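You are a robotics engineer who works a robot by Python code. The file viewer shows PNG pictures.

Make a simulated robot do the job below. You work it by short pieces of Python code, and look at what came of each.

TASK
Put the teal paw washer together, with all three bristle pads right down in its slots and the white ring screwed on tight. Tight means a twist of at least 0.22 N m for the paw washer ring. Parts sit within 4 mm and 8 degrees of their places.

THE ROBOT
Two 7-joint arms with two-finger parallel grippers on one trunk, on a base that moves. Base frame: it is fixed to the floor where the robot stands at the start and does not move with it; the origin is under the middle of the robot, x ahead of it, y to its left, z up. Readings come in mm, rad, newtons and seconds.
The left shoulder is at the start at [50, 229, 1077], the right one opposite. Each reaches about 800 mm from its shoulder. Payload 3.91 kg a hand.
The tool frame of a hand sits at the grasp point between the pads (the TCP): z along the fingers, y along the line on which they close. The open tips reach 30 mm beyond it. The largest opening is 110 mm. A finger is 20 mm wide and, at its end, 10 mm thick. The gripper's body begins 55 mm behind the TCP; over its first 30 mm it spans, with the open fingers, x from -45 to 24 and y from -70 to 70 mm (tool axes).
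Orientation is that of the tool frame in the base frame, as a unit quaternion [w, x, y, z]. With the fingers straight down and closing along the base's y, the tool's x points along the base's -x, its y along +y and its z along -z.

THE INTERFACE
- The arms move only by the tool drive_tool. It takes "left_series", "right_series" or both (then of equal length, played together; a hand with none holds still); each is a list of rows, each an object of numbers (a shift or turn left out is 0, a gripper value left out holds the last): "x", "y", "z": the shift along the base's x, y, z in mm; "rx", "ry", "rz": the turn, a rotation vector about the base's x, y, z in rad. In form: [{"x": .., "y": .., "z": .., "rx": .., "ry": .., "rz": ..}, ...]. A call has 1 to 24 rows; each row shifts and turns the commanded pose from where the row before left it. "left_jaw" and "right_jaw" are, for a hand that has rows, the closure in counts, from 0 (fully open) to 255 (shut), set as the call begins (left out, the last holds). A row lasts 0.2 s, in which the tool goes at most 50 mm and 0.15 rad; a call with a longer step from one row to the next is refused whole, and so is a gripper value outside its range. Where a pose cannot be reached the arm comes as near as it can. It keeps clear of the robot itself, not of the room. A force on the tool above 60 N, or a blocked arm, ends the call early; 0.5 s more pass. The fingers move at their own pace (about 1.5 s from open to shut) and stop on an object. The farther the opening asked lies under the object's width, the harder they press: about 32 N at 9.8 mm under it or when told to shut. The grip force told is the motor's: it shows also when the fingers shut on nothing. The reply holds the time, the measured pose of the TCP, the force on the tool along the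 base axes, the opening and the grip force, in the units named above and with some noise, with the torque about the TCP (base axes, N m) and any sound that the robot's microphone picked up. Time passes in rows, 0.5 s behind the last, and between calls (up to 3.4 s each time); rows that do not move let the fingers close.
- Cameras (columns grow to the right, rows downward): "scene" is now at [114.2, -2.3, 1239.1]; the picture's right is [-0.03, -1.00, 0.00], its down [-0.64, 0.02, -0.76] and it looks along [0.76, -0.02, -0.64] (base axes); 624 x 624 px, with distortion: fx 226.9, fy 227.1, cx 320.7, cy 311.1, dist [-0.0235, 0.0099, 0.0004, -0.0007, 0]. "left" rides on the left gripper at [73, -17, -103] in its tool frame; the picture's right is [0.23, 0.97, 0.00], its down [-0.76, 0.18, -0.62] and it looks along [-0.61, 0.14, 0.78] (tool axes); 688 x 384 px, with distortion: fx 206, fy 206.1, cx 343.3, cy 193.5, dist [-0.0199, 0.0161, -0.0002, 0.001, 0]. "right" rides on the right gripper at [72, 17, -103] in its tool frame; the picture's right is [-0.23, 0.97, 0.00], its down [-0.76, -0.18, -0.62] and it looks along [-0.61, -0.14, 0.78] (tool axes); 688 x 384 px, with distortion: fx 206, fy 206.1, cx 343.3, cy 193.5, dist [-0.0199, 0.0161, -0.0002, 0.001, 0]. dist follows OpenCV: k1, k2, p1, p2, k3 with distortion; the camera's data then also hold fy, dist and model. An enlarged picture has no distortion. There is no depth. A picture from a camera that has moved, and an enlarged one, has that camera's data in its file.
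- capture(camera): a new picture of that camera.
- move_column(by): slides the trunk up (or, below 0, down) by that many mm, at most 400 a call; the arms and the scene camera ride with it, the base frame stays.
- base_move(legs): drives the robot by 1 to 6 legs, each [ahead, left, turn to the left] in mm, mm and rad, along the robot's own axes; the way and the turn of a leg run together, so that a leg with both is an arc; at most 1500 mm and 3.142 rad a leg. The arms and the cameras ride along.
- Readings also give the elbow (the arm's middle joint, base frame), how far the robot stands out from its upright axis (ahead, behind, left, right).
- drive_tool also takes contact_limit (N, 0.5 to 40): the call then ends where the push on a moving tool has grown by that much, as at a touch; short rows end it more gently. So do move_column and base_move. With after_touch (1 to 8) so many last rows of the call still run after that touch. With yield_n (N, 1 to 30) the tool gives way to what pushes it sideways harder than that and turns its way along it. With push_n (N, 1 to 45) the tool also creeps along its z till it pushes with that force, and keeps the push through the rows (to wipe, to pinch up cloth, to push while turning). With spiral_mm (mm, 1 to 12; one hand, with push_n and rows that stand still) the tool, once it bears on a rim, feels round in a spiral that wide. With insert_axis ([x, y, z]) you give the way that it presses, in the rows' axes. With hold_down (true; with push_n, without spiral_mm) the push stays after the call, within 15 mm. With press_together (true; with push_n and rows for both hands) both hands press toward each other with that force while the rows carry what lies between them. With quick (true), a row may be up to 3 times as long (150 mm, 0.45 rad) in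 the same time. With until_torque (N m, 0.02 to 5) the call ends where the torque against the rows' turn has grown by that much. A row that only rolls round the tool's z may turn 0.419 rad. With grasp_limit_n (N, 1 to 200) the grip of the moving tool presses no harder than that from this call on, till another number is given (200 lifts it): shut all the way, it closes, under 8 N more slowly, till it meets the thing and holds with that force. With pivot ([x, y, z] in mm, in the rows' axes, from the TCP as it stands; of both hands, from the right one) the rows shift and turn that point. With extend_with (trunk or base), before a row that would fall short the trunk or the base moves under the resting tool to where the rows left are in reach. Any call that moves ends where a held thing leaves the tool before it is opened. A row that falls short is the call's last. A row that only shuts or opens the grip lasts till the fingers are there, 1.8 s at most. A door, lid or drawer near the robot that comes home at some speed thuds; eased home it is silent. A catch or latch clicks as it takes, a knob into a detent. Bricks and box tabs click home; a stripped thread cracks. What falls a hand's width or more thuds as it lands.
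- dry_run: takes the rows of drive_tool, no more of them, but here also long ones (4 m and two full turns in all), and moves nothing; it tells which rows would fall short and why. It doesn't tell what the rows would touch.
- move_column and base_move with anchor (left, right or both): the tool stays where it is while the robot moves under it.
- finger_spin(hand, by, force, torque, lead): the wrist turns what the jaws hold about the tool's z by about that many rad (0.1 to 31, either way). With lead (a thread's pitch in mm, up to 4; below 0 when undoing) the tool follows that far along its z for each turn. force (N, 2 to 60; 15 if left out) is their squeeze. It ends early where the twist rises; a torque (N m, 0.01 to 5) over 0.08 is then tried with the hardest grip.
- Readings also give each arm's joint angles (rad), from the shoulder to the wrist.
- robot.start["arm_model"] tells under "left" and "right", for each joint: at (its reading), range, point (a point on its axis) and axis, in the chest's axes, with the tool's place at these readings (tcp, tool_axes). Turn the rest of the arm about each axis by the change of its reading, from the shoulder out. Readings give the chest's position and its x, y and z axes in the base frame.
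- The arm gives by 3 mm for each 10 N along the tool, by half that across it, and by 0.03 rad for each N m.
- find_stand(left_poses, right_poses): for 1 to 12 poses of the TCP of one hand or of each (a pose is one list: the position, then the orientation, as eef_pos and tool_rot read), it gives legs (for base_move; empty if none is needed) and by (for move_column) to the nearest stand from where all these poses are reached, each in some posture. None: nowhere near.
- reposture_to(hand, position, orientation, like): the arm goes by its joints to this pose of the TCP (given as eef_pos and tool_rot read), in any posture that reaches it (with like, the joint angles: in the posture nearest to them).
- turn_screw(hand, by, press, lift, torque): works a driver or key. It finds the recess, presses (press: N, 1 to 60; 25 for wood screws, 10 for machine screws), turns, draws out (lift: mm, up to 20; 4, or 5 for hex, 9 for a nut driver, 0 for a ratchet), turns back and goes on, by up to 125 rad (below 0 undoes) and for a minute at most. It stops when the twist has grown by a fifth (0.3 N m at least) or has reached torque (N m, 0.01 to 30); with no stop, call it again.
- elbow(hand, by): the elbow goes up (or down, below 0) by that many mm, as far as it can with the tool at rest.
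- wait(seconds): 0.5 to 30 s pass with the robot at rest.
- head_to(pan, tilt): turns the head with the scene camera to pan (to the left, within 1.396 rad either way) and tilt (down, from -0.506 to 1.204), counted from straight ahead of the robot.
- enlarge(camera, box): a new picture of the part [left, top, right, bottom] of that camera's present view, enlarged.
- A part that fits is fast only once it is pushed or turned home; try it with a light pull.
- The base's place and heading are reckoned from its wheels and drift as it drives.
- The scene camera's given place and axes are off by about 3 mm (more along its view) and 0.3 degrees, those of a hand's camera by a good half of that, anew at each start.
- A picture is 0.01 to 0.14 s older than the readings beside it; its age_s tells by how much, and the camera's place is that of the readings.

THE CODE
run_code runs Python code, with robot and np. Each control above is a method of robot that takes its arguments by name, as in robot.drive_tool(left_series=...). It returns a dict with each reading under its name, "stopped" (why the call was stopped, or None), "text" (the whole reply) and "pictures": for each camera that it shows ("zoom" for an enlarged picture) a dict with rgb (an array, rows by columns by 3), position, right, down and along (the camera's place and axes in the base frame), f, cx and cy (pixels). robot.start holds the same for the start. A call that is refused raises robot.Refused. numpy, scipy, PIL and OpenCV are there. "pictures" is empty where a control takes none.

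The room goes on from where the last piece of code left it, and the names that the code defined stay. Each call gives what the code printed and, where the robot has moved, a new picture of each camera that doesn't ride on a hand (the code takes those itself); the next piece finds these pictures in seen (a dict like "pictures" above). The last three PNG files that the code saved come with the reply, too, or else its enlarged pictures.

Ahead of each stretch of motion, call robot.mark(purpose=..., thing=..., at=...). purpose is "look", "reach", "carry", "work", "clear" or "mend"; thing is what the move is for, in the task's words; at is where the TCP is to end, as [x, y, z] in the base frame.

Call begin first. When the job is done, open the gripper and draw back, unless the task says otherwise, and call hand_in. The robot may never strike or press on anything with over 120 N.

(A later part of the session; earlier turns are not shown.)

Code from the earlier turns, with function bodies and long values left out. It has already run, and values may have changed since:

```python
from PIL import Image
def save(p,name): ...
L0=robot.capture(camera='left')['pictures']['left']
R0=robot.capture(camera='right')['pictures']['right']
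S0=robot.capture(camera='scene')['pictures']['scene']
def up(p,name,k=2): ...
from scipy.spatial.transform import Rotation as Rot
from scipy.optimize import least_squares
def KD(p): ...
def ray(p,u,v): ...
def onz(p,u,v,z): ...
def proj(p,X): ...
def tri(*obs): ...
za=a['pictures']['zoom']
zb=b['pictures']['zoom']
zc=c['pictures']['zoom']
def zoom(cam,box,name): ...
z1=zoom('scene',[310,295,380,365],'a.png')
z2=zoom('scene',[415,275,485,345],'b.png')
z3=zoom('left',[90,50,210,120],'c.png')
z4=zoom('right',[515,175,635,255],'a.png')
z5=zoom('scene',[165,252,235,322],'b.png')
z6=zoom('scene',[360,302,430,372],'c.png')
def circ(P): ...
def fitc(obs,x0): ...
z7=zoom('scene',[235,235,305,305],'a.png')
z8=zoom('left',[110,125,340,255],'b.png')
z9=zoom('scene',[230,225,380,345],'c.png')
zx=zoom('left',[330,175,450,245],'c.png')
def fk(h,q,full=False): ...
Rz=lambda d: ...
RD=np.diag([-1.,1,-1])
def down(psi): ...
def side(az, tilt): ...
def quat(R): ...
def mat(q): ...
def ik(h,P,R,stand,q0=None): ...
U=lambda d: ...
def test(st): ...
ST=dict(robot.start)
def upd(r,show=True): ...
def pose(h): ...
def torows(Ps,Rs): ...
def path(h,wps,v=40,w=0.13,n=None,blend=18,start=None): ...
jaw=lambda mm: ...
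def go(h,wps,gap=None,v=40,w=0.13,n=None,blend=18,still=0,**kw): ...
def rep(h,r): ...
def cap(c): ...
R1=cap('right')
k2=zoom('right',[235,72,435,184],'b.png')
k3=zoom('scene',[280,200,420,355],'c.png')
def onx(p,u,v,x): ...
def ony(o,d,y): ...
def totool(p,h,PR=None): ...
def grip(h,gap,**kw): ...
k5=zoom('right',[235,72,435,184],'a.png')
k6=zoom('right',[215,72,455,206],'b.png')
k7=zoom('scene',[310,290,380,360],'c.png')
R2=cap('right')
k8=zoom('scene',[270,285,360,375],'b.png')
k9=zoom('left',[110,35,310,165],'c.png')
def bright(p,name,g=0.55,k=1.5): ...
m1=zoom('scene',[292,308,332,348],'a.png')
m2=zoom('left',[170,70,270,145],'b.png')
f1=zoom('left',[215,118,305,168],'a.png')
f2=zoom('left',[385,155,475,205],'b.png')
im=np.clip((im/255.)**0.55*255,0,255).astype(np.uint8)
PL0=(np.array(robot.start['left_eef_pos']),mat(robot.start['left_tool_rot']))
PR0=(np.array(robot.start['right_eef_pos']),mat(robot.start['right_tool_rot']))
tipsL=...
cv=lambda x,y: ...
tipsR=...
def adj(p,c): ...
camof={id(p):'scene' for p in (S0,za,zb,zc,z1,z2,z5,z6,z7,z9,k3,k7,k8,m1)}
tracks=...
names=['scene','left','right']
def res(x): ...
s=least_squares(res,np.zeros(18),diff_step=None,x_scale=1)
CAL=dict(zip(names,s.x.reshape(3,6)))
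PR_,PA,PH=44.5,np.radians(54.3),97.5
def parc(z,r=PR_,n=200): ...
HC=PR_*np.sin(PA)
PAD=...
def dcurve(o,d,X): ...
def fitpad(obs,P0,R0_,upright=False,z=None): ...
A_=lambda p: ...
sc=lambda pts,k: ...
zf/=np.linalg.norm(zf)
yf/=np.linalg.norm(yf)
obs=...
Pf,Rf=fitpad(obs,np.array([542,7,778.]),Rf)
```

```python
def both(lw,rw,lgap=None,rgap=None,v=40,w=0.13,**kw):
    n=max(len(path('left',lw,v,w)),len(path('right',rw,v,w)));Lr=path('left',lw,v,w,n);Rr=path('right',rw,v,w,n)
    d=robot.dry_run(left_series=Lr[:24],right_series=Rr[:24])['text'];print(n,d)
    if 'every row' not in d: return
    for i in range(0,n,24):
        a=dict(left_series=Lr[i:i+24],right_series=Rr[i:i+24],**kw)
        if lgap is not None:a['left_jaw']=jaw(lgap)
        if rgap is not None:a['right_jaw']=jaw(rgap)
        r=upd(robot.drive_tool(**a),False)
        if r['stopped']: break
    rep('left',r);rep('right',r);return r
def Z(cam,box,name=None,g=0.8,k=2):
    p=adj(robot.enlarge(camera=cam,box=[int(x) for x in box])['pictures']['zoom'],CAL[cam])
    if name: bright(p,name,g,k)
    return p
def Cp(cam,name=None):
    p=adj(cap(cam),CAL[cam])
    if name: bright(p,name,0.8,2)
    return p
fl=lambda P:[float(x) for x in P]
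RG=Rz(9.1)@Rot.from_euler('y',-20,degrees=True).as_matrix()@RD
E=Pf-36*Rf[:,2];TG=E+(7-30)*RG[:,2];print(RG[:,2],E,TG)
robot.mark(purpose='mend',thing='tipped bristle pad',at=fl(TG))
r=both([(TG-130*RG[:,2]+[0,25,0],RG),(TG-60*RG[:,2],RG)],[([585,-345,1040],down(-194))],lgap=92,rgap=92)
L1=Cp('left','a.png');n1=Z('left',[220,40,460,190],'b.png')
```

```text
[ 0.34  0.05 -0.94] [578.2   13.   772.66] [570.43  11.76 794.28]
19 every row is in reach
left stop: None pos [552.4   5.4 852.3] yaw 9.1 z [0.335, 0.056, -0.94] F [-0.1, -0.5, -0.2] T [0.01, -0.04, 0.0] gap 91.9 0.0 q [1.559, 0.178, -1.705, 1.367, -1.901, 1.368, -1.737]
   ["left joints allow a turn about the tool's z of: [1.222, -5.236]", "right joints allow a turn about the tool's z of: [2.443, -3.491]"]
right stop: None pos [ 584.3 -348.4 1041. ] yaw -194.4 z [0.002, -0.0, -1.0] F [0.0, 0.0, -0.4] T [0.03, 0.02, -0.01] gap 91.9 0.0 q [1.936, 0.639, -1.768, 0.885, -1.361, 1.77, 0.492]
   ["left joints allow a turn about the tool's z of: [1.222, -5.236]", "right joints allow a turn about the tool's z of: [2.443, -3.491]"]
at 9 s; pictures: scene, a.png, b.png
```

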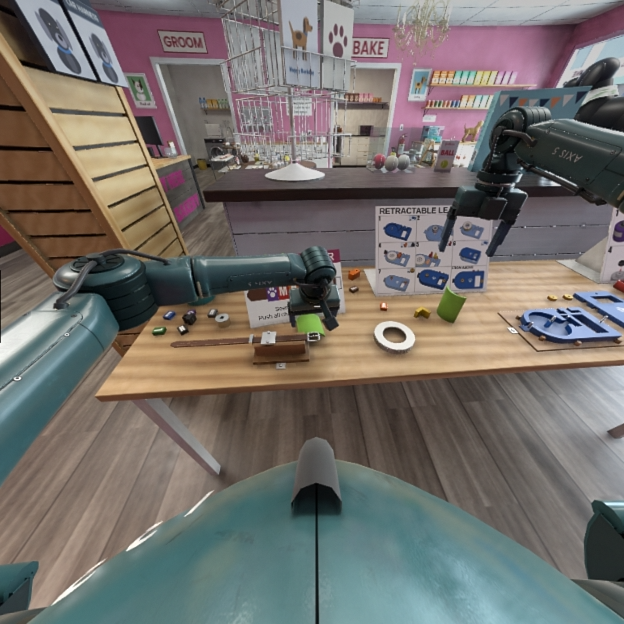

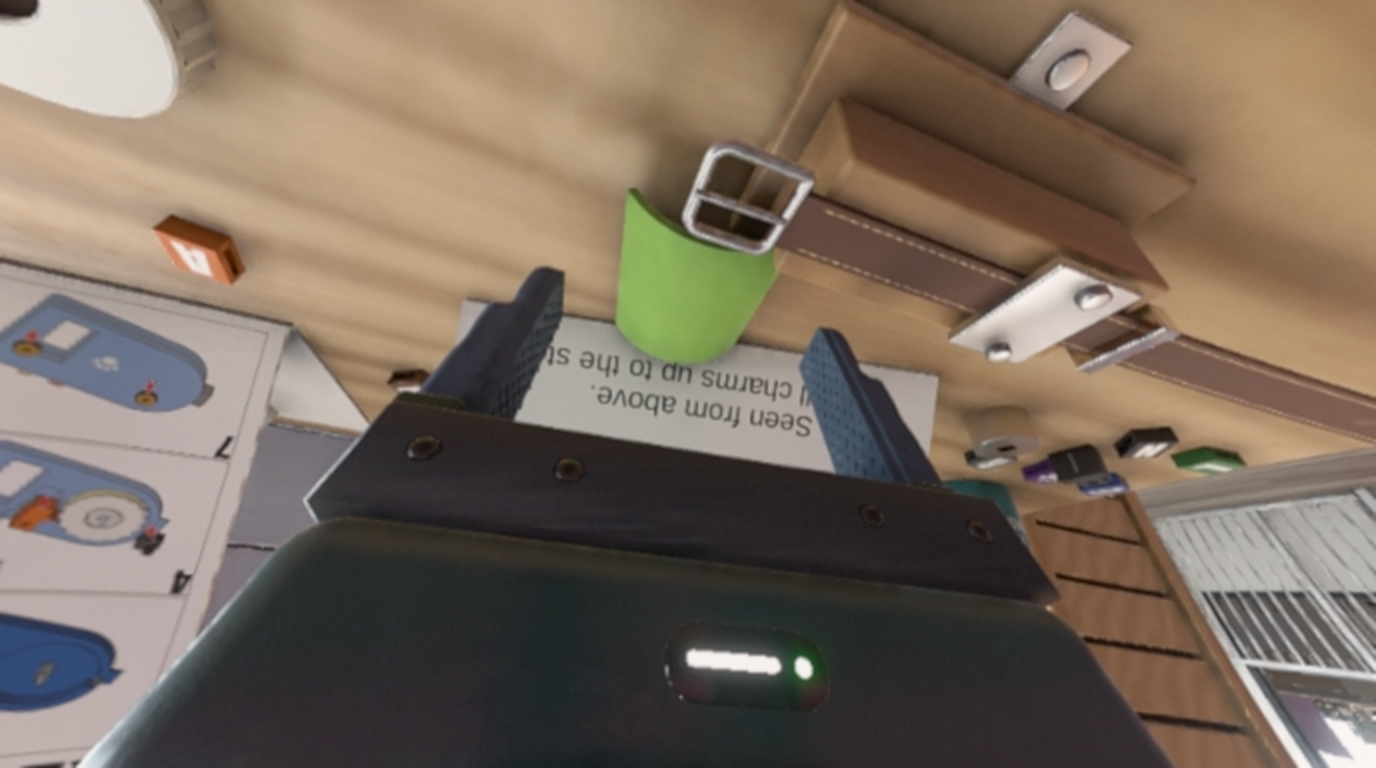

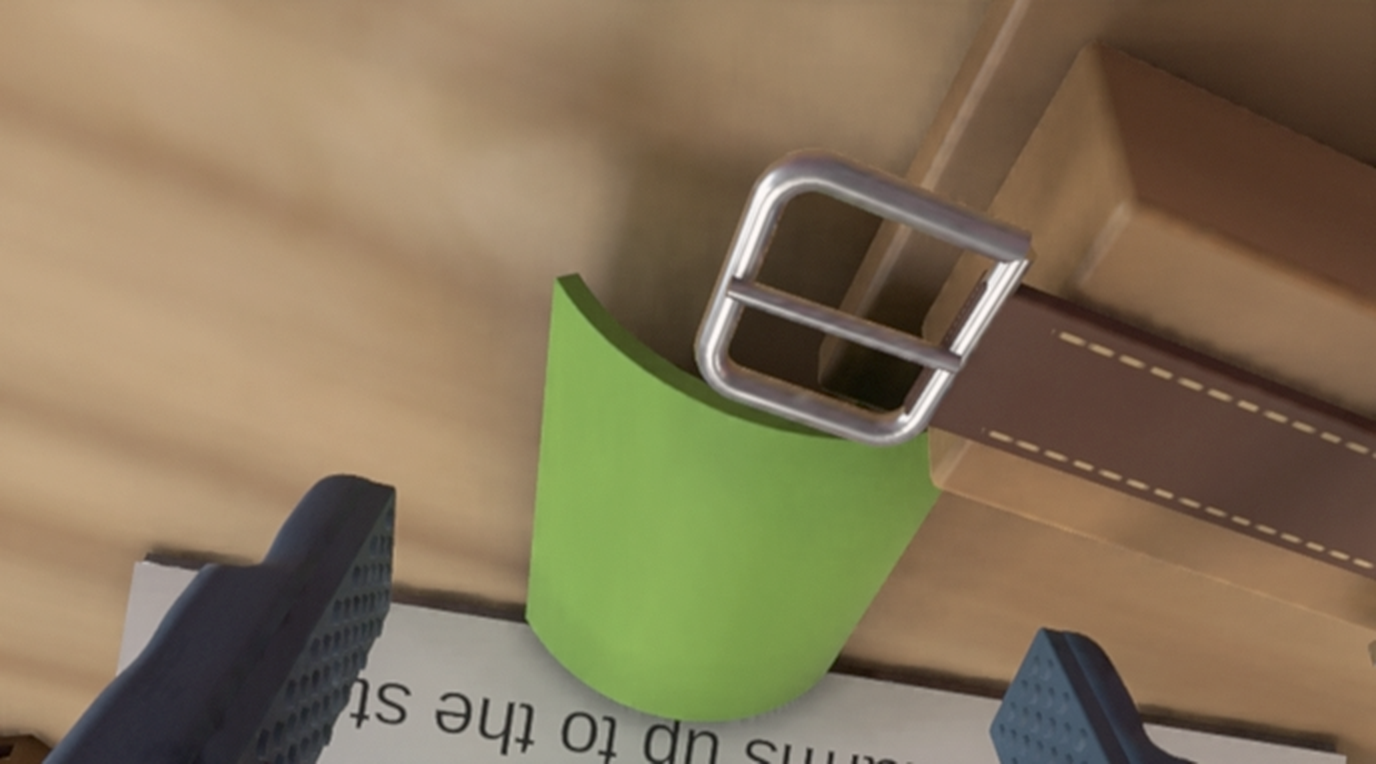

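```python
print(ST['chest position'],ST['robot x, y, heading'],ST['chest axes'])
n1r=robot.enlarge(camera='left',box=[220,40,460,190]);print(n1r.get('left_eef_pos'),n1r['text'][:200]);n1r=n1r['pictures']['zoom'];L1r=cap('left');PL1=pose('left')
print(totool(n1r,'left')['position'],totool(cap('right'),'right')['position'])
camof[id(n1r)]='left';camof[id(L1r)]='left'
tracks['fallen'].append((n1r,555/2,278/2));tracks['signbr'].append((n1r,135/2,562/2));tracks['block'].append((n1r,938/2,488/2));tracks['signbl'].append((L1r,937/2,376/2));tracks['screw'].append((L1r,1069/2,69/2))
tracks['fallenb']=[(m1,629/1.5,204/1.5),(m2,624/2,694/2),(k6,651,9),(n1r,527/2,619/2)]
s=least_squares(res,np.zeros(18));CAL=dict(zip(names,s.x.reshape(3,6)));print(CAL,np.abs(s.fun).max())
for n,t in tracks.items(): print(n,tri(*[(A_(p),u,v) for p,u,v in t]))
obs=[(A_(m1),'t-',sc([(774,646)],1.5)),(A_(m1),'b-',sc([(629,204)],1.5)),(A_(m1),'b+',sc([(97,268)],1.5)),(A_(m1),'e+',sc([(146,555)],1.5)),
(A_(m2),'t-',sc([(402,189)],2)),(A_(m2),'b-',sc([(624,694)],2)),(A_(m2),'top',sc([(480,235),(600,251),(660,250)],2)),(A_(m2),'e+',sc([(852,285),(968,675)],2)),
(A_(n1r),'t-',sc([(555,278)],2)),(A_(n1r),'b-',sc([(527,619)],2)),(A_(n1r),'e+',sc([(936,495),(830,670)],2)),(A_(n1r),'top',sc([(620,353),(700,402),(790,431)],2)),(A_(n1r),'bot',sc([(600,692),(700,721),(780,706)],2))]
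Pf,Rf=fitpad(obs,Pf,Rf);E=Pf-36*Rf[:,2];TG=E+(7-30)*RG[:,2];print(TG)
n2=Z('right',[0,0,688,384],'a.png')
```

```text
[-1.2, -0.2, 1077.1] [3.9, -2.1, 0.002] [[1.0, 0.0, 0.0], [0.0, 1.0, 0.0], [0.0, 0.0, 1.0]]
None 2.53 times; it has an f, cx and cy of its own
[  73.02  -16.26 -103.65] [  72.72   15.88 -103.56]
{'scene': array([-1.16,  1.39, -3.23, -0.04,  0.11, -0.1 ]), 'left': array([-0.55, -1.42, -3.15, -0.  , -0.07, -0.2 ]), 'right': array([-1.65, -1.38,  0.85,  0.05, -0.04, -0.04])} 1.9751107679032318
screw (array([463.3,  89.6, 765.6]), [0.7, 0.7, 1.3, 0.4])
disk (array([625.4, 280.6, 785.6]), [0.9, 0.9, 1.7])
straptip (array([495.8, 361.4, 814.9]), [0.8, 0.4, 1.1])
padL (array([530.1, -33.3, 858. ]), [0.5, 0.5, 0.4])
padR (array([ 551.9, -101.7,  858.2]), [0.6, 0.4, 0.4])
padLi (array([529.2, -36.6, 857.9]), [0.2, 0.4, 0.3])
padRi (array([549.2, -99.6, 858.1]), [0.5, 0.4, 0.2])
padbot (array([530.6, -33.4, 760.9]), [0.1, 0.1])
br1 (array([541.5, -81.3, 843. ]), [0.8, 0.5, 1.3])
br2 (array([542.3, -74.8, 843.3]), [0.4, 0.4, 0.8])
fallen (array([547.9, -26.9, 780.9]), [0.2, 0.2, 0.4, 0.2])
signbr (array([666.5, -98.2, 766.4]), [0.8, 0.6, 0.6, 1.1, 0.2])
signbl (array([601.2, 193.4, 766.3]), [1.2, 0.6, 0.8])
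block (array([536. ,  29.8, 810.4]), [1.0, 0.5, 0.8])
plate (array([476.3,  15.4, 770.6]), [0.3, 0.7, 0.5, 0.2])
fallenb (array([642.7, -11.6, 767.9]), [0.3, 0.3, 0.9, 0.6])
pad at [541.99   8.7  781.31] normal az 6.6 up [-0.977, -0.159, 0.139] err 0.53
[569.41  13.19 797.9 ]
at 9 s; pictures: a.png
```

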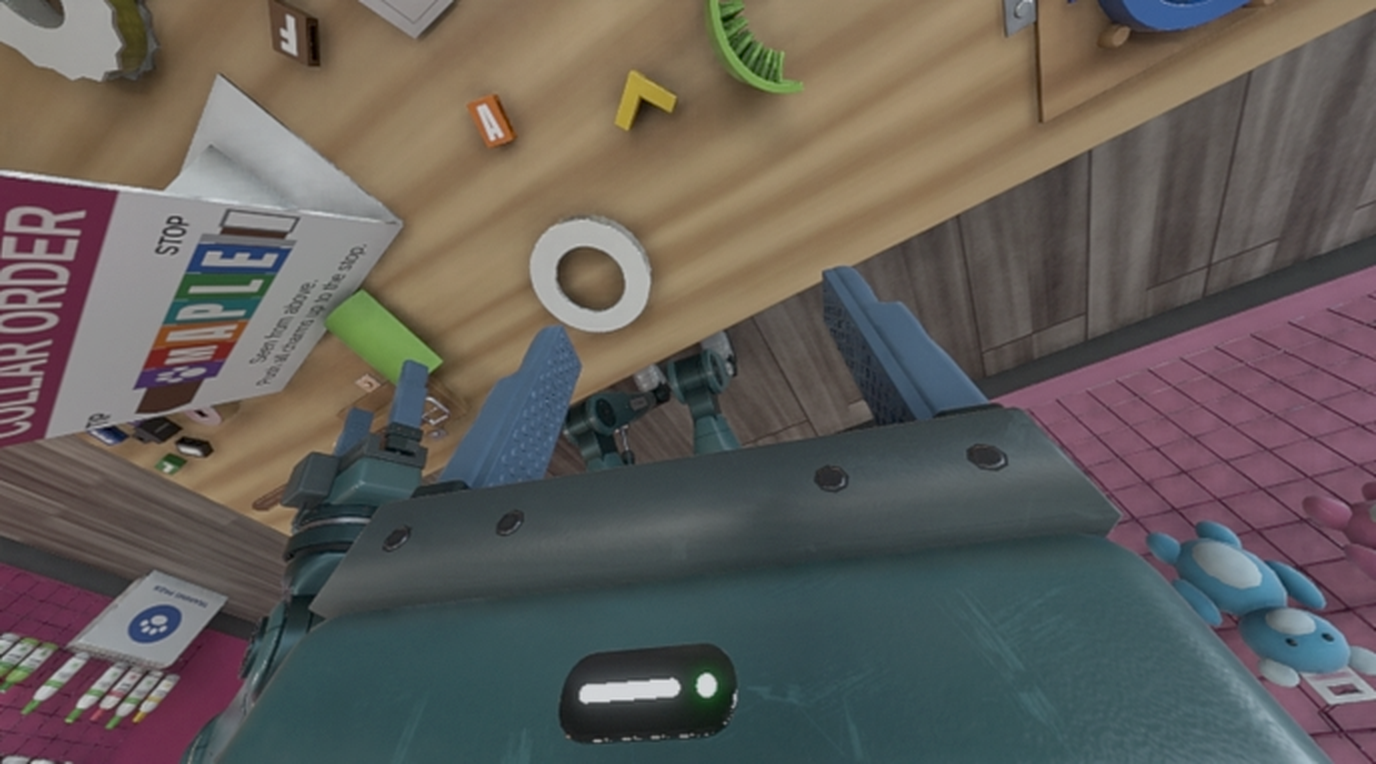

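```python
HE={}
for h,p,PR in (('left',L0,PL0),('right',R0,PR0)):
    A=np.array([p['right'],p['down'],p['along']]).T;HE[h]=(A.T@(PR[0]-p['position']),A.T@PR[1])
def true(h):
    p=cap(h);A=np.array([p['right'],p['down'],p['along']]).T
    return p['position']+A@HE[h][0],Rot.from_matrix(A@HE[h][1]).as_matrix()
_path=path
def path(h,wps,v=40,w=0.13,n=None,blend=18,start=None): return _path(h,wps,v,w,n,blend,start or true(h))
print(true('left')[0],pose('left')[0])
r=go('left',[(TG,RG)],v=15,contact_limit=4)
print(true('left')[0],TG)
n3=Z('left',[190,40,490,220],'a.png');n4=Z('right',[130,125,280,235],'b.png')
```

```text
[549.26   7.21 852.81] [552.4   5.4 852.3]
left stop: None pos [571.5  11.6 795.5] yaw 9.1 z [0.335, 0.056, -0.94] F [0.1, -0.7, -0.1] T [0.03, -0.02, -0.01] gap 91.9 0.1 q [1.464, 0.141, -1.752, 1.229, -1.953, 1.258, -1.791]
   ["left joints allow a turn about the tool's z of: [1.222, -5.236]"]
[570.02  12.09 796.74] [569.41  13.19 797.9 ]
at 12 s; pictures: scene, a.png, b.png
```

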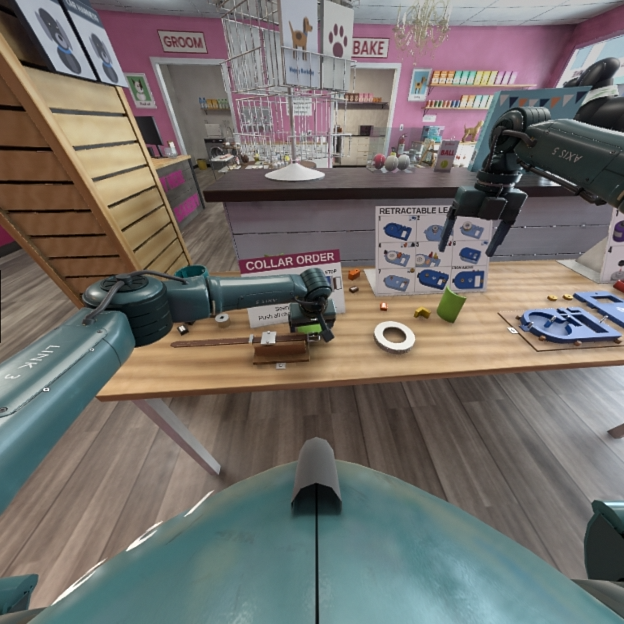

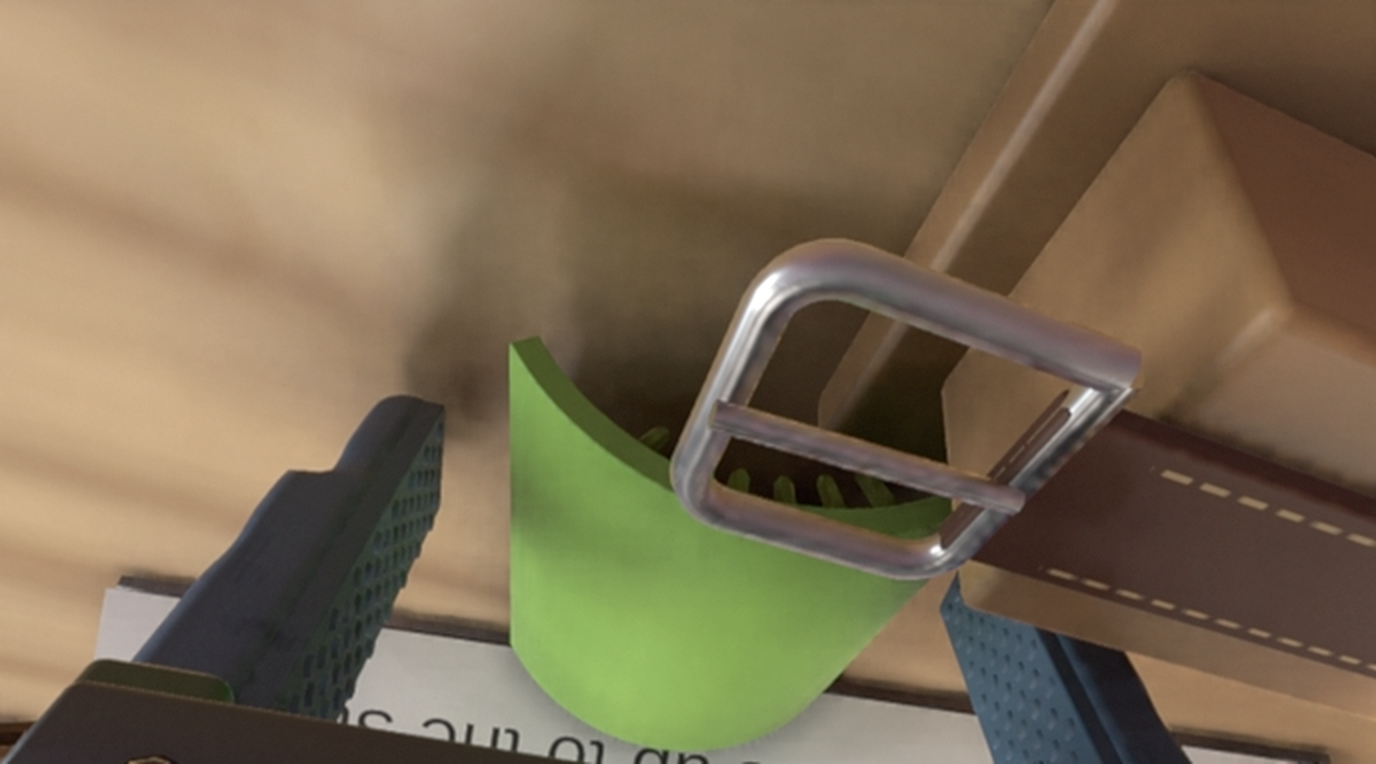

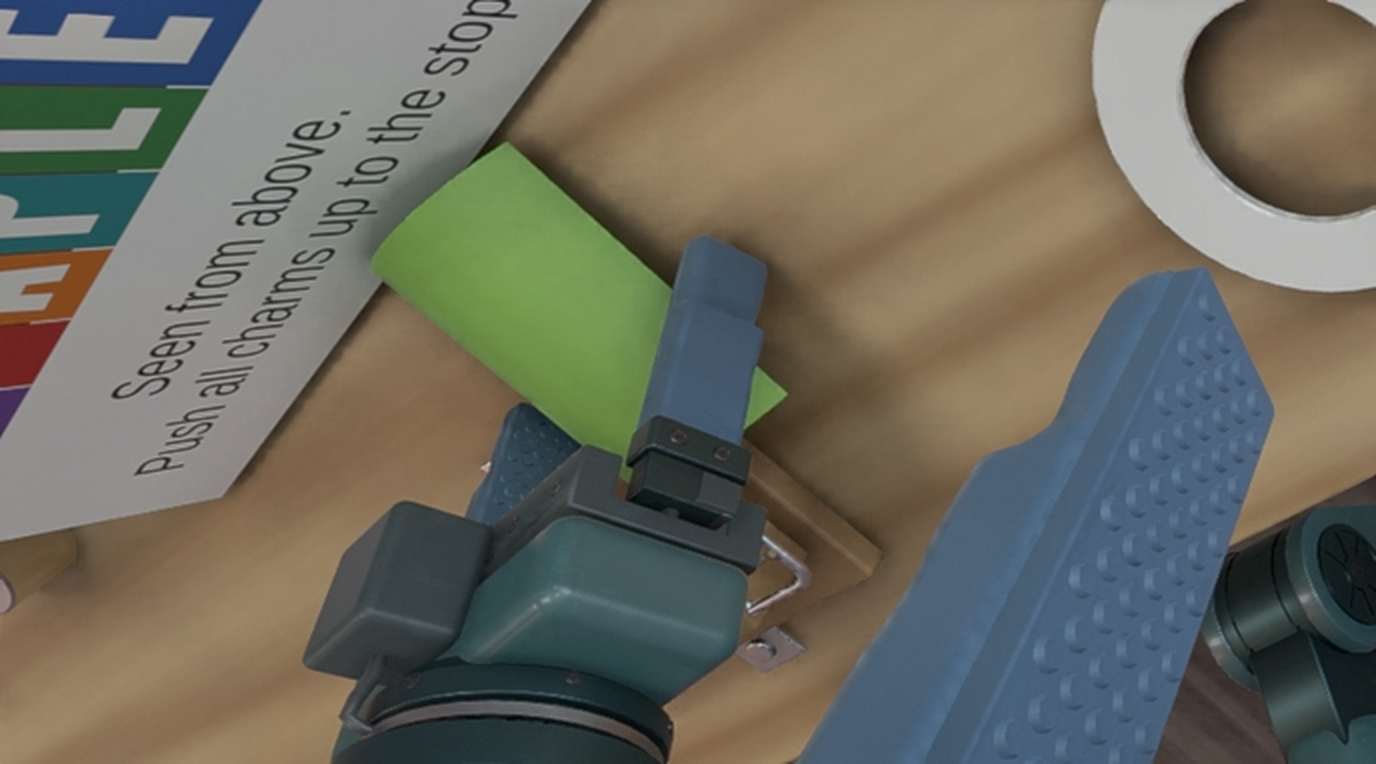

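```python
r=grip('left',0,grasp_limit_n=20)
if 66<r['left_finger_gap']<75:
    P,R=true('left')
    r=go('left',[(P+[1.5,0,20],R),(P+[6,0,70],R)],v=20,contact_limit=8)
n5=Z('left',[190,40,490,220],'a.png');n6=Z('right',[90,125,280,265],'b.png');PL5=true('left')
```

```text
left stop: None pos [571.1  11.7 795.4] yaw 8.9 z [0.344, 0.051, -0.938] F [0.3, 0.2, -0.3] T [-0.01, -0.02, 0.03] gap 71.2 18.7 q [1.464, 0.145, -1.756, 1.237, -1.962, 1.255, -1.782]
   ['left_mean force: [-0.13, -0.12, 0.06]', 'right_mean force: [-0.1, -0.08, -0.18]', "left joints allow a turn about the tool's z of: [1.222, -5.236]"]
left stop: None pos [577.3  14.9 865.9] yaw 9.0 z [0.339, 0.052, -0.939] F [0.2, -0.3, 0.5] T [0.01, 0.0, -0.01] gap 71.2 18.4 q [1.576, 0.166, -1.691, 1.269, -1.873, 1.358, -1.827]
   ["left joints allow a turn about the tool's z of: [1.047, -5.236]"]
at 16 s; pictures: scene, a.png, b.png
```

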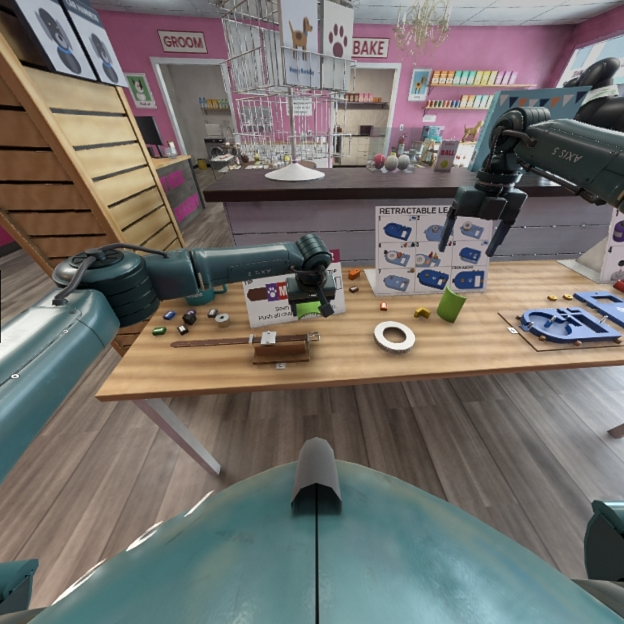

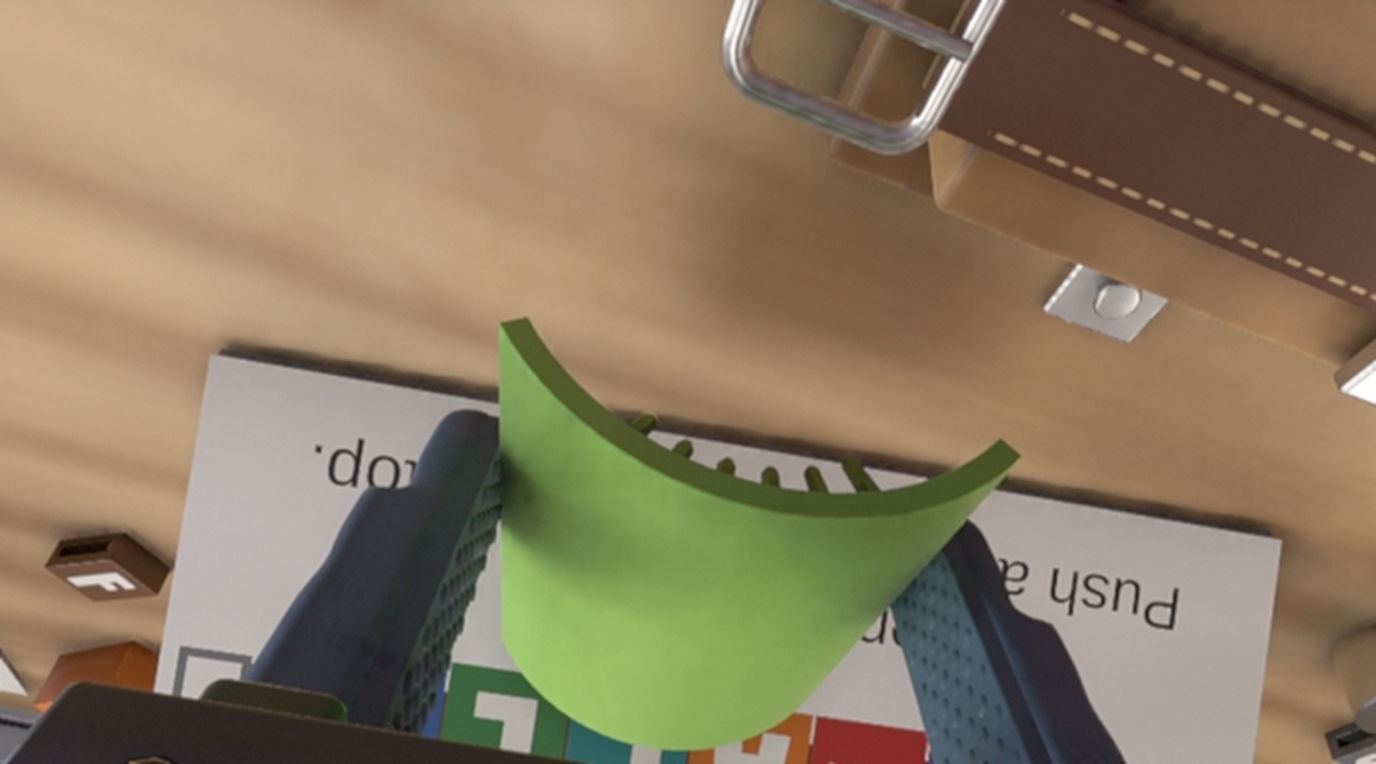

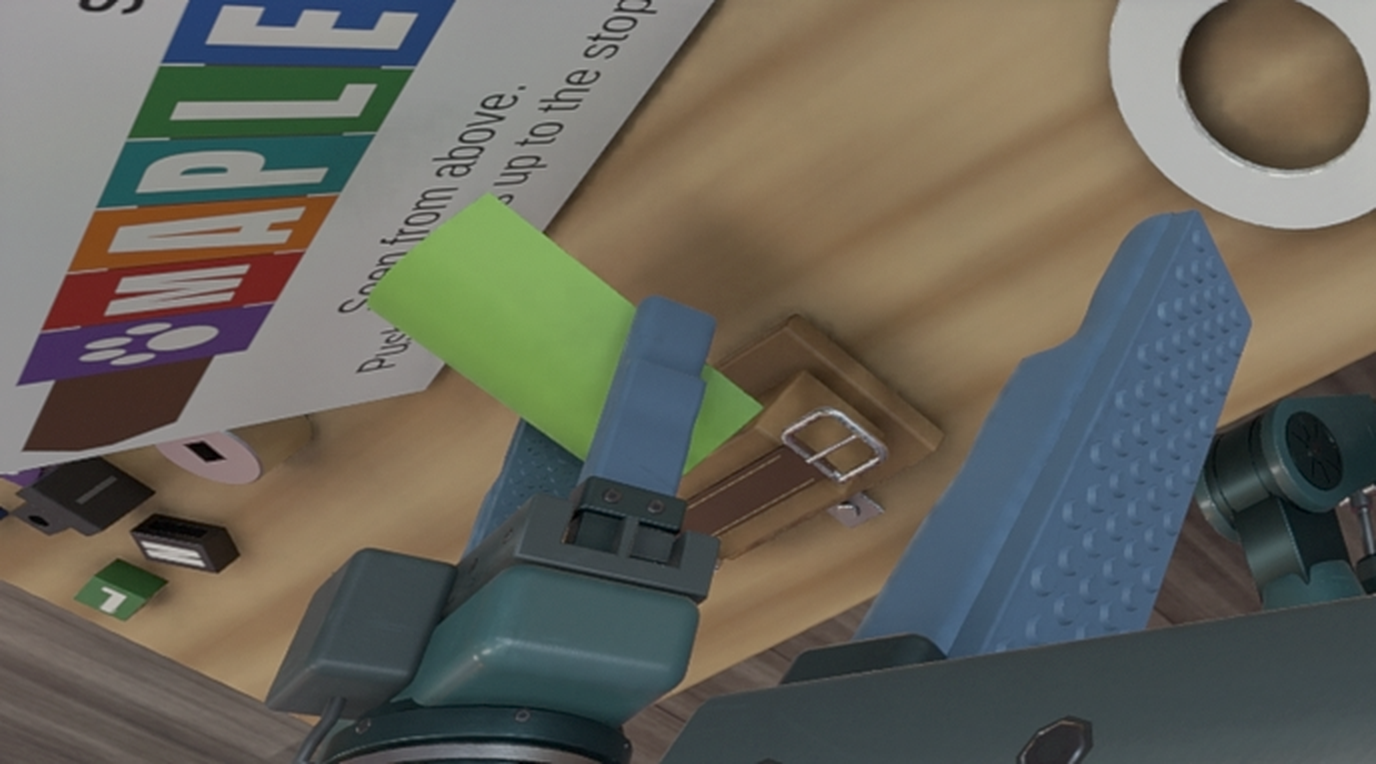

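```python
obs=[(n5,'t-',sc([(500,324)],2)),(n5,'t+',sc([(1021,457)],2)),(n5,'ti-',sc([(527,318)],2)),(n5,'ti+',sc([(1001,438)],2)),(n5,'b-',sc([(502,640)],2)),(n5,'e+',sc([(880,620),(830,675)],2)),
(n5,'top',sc([(560,403),(640,465),(740,504),(840,517),(940,504)],2)),(n5,'bot',sc([(560,708),(620,740),(690,750),(760,732)],2)),
(n6,'t-',sc([(763,406)],2)),(n6,'b-',sc([(487,193)],2))]
Pp,Rp=fitpad(obs[:-2],Pf+[6,0,70],Rf);print(PL5[1].T@(Pp-PL5[0]),(PL5[1].T@Rp).round(3).tolist())
Pp2,Rp2=fitpad(obs,Pf+[6,0,70],Rf);print(PL5[1].T@(Pp2-PL5[0]),(PL5[1].T@Rp2).round(3).tolist())
IH=(PL5[1].T@(Pp-PL5[0]),PL5[1].T@Rp);dip=np.degrees(np.arcsin(-IH[1][2,2]));print('dip',dip)
wps=[([500,120,1000],side(110,dip))]
rows=path('left',wps);print(len(rows),robot.dry_run(left_series=rows)['text'])
P,R=true('left');q=np.array(ST['left_joint angles'])
for i,row in enumerate(rows):
    v=np.array(list(row.values()));P=P+v[:3];R=Rot.from_rotvec(v[3:]).as_matrix()@R;q,e,el=ik('left',P,R,(0,0,0,1076),q)
    if i%3==2: print(P.round(),q,e,el,'cam',(P+R@[108,-17,-108]).round(),'foot',(P+R@(IH[0]+IH[1]@[0,0,-PH])).round())
```

```text
pad at [548.58  10.35 847.14] normal az -5.0 up [-0.982, -0.157, 0.108] err 0.55
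[31.08 -0.76  8.73] [[-0.445, -0.013, 0.895], [-0.027, 1.0, 0.001], [-0.895, -0.024, -0.446]]
pad at [549.57  10.7  846.29] normal az -4.6 up [-0.982, -0.158, 0.104] err 0.6
[30.41 -0.57  9.89] [[-0.441, -0.011, 0.897], [-0.025, 1.0, -0.0], [-0.897, -0.023, -0.442]]
dip 26.458540557459834
19 every row is in reach
[566.  28. 882.] [ 1.57  0.26 -1.6   1.32 -1.76  1.37 -1.71] 0.0 [ 355.  290. 1075.] cam [446. -20. 965.] foot [630.  43. 844.]
[552.  46. 905.] [ 1.53  0.4  -1.48  1.39 -1.6   1.35 -1.53] 0.0 [ 343.  332. 1067.] cam [ 459.   -4. 1017.] foot [606.  65. 854.]
[539.  65. 929.] [ 1.48  0.55 -1.37  1.48 -1.45  1.29 -1.32] 0.0 [ 324.  373. 1055.] cam [ 475.   26. 1063.] foot [580.  81. 866.]
[526.  83. 953.] [ 1.41  0.7  -1.27  1.58 -1.32  1.17 -1.1 ] 0.0 [ 298.  413. 1042.] cam [ 490.   67. 1101.] foot [554.  91. 882.]
[513. 102. 976.] [ 1.33  0.85 -1.2   1.72 -1.22  1.   -0.86] 0.0 [ 264.  450. 1032.] cam [ 499.  117. 1129.] foot [529.  97. 902.]
[501. 118. 997.] [ 1.27  0.99 -1.15  1.85 -1.15  0.79 -0.62] 0.0 [ 230.  478. 1028.] cam [ 500.  165. 1144.] foot [510. 100. 923.]
at 16 s; pictures: scene
```

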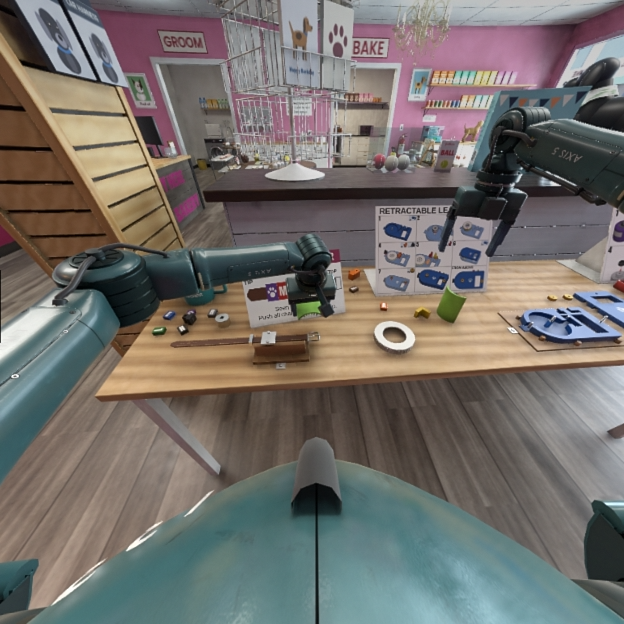

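```python
robot.mark(purpose='carry',thing='first bristle pad',at=[738,440,905])
r=go('left',[([510,110,990],side(110,dip))])
L2=Cp('left','a.png')
```

```text
left stop: None pos [514.1 109.8 989.7] yaw -249.7 z [0.311, -0.84, -0.444] F [0.4, -0.1, 0.0] T [-0.02, 0.0, 0.04] gap 71.2 18.6 q [1.244, 0.949, -1.154, 1.817, -1.18, 0.757, -0.6]
   ["left joints allow a turn about the tool's z of: [2.443, -4.887]"]
at 21 s; pictures: scene, a.png
```

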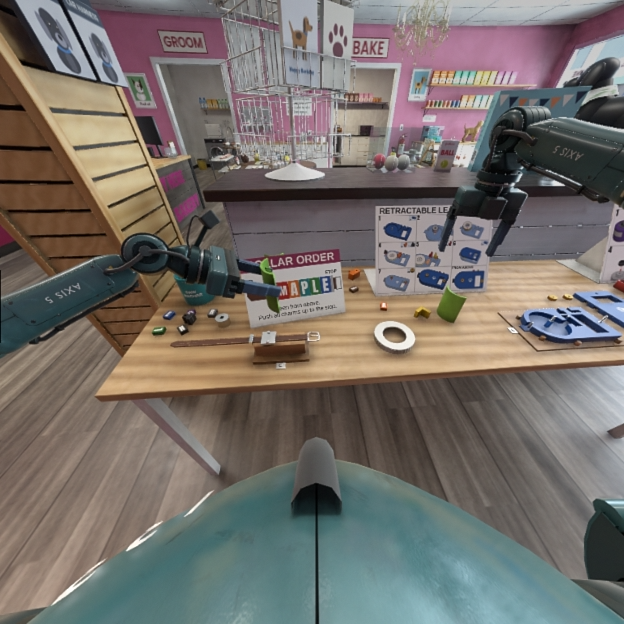

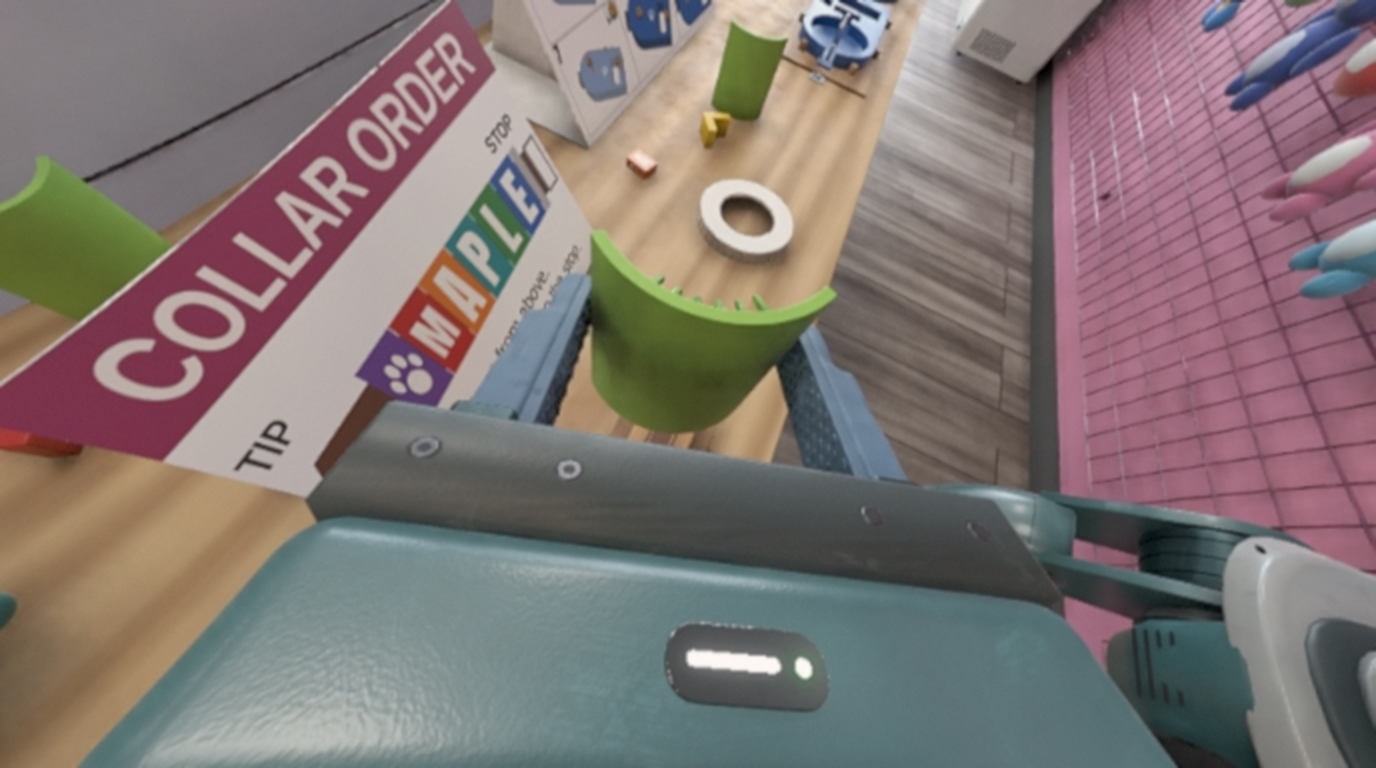

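```python
for uv in [(1107,660),(1140,680),(1165,675),(1230,690),(1255,700),(1310,680),(1370,680)]: print(uv,ony(*ray(L2,uv[0]/2,uv[1]/2),0))
for uv in [(960,490),(1050,520),(1075,520),(1140,550),(1200,560)]: print(uv,ony(*ray(L2,uv[0]/2,uv[1]/2),-115))
w1=Z('left',[470,225,688,384],'a.png')
print(true('left')[0],'pad3',tri((L2,38/2,157/2),(A_(z7),432,163)),'sign top right',tri((L2,455/2,2/2),(A_(z9),453,163)))
```

```text
(1107, 660) [-24.92   0.   673.92]
(1140, 680) [-67.03   0.   669.48]
(1165, 675) [-34.93   0.   713.93]
(1230, 690) [-37.12   0.   754.41]
(1255, 700) [-47.83   0.   760.74]
(1310, 680) [ 22.22   0.   831.39]
(1370, 680) [ 42.76   0.   864.66]
(960, 490) [ 150.25 -115.    654.75]
(1050, 520) [  62.72 -115.    691.  ]
(1075, 520) [  57.41 -115.    714.44]
(1140, 550) [ -11.42 -115.    721.84]
(1200, 560) [ -33.09 -115.    754.08]
[512.52 108.01 993.04] pad3 (array([916.6, 117.1, 853.1]), [1.5, 1.5]) sign top right (array([764.1, -76.2, 938.4]), [1.1, 1.1])
at 21 s; pictures: a.png
```

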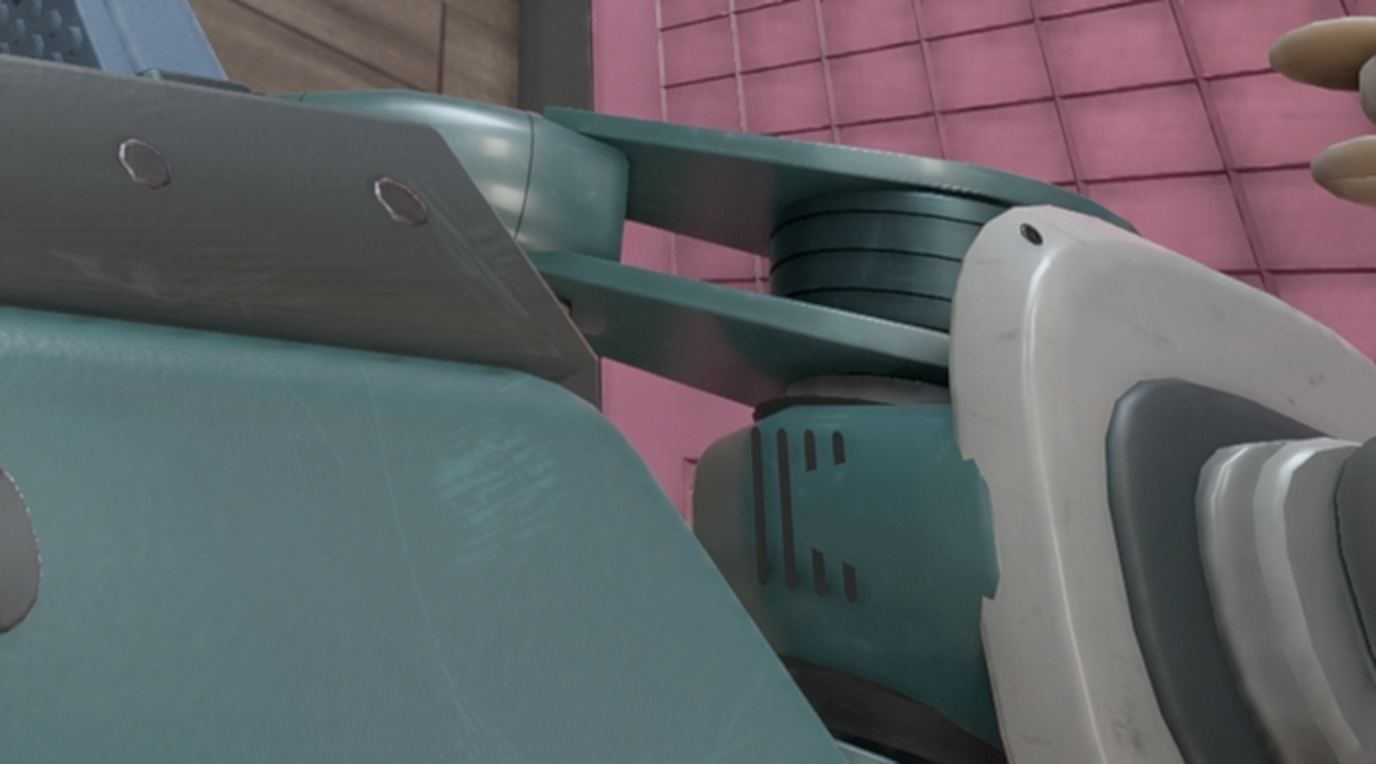

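```python
def baseto(x,y,hd):
    bx,by,bh=ST['robot x, y, heading'];th=np.radians(hd)-bh
    d=Rz(-np.degrees(bh+th/2))@[x-bx,y-by,0]/np.sinc(th/2/np.pi)
    r=upd(robot.base_move(legs=[[float(d[0]),float(d[1]),float(th)]]),False);print(r['stopped'],r['robot x, y, heading'],r['clock']);return r
r=baseto(165,235,20)
bx,by,bh=r['robot x, y, heading']
if not r['stopped'] and abs(bx-165)<20 and abs(by-235)<20: r=baseto(215,262,20)
rep('left',r);rep('right',r)
L3=Cp('left','a.png');R3=Cp('right','b.png')
```

```text
None [156.2, 229.9, 0.36] 22.8
stopped in leg 1: the robot was blocked (the scanner: something stands in the base's way); the commanded pose is now the measured one [201.7, 255.2, 0.35] 26.2
left stop: stopped in leg 1: the robot was blocked (the scanner: something stands in the base's way); the commanded pose is now the measured one pos [643.4 533.9 990.5] yaw -229.6 z [0.582, -0.681, -0.444] F [-0.8, 0.2, -0.6] T [-0.03, 0.04, 0.0] gap 71.2 18.8 q [1.244, 0.948, -1.154, 1.815, -1.182, 0.759, -0.6]
   ['stops so far: 1', "stopped in leg 1: the robot was blocked (the scanner: something stands in the base's way); the commanded pose is now the measured one"]
right stop: stopped in leg 1: the robot was blocked (the scanner: something stands in the base's way); the commanded pose is now the measured one pos [ 869.1  129.9 1040.9] yaw -174.2 z [0.006, -0.002, -1.0] F [-0.3, 0.9, 0.2] T [-0.02, -0.04, -0.02] gap 91.9 0.1 q [1.957, 0.634, -1.817, 0.885, -1.326, 1.754, 0.487]
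   ['stops so far: 1', "stopped in leg 1: the robot was blocked (the scanner: something stands in the base's way); the commanded pose is now the measured one"]
at 26 s; pictures: scene, a.png, b.png
```

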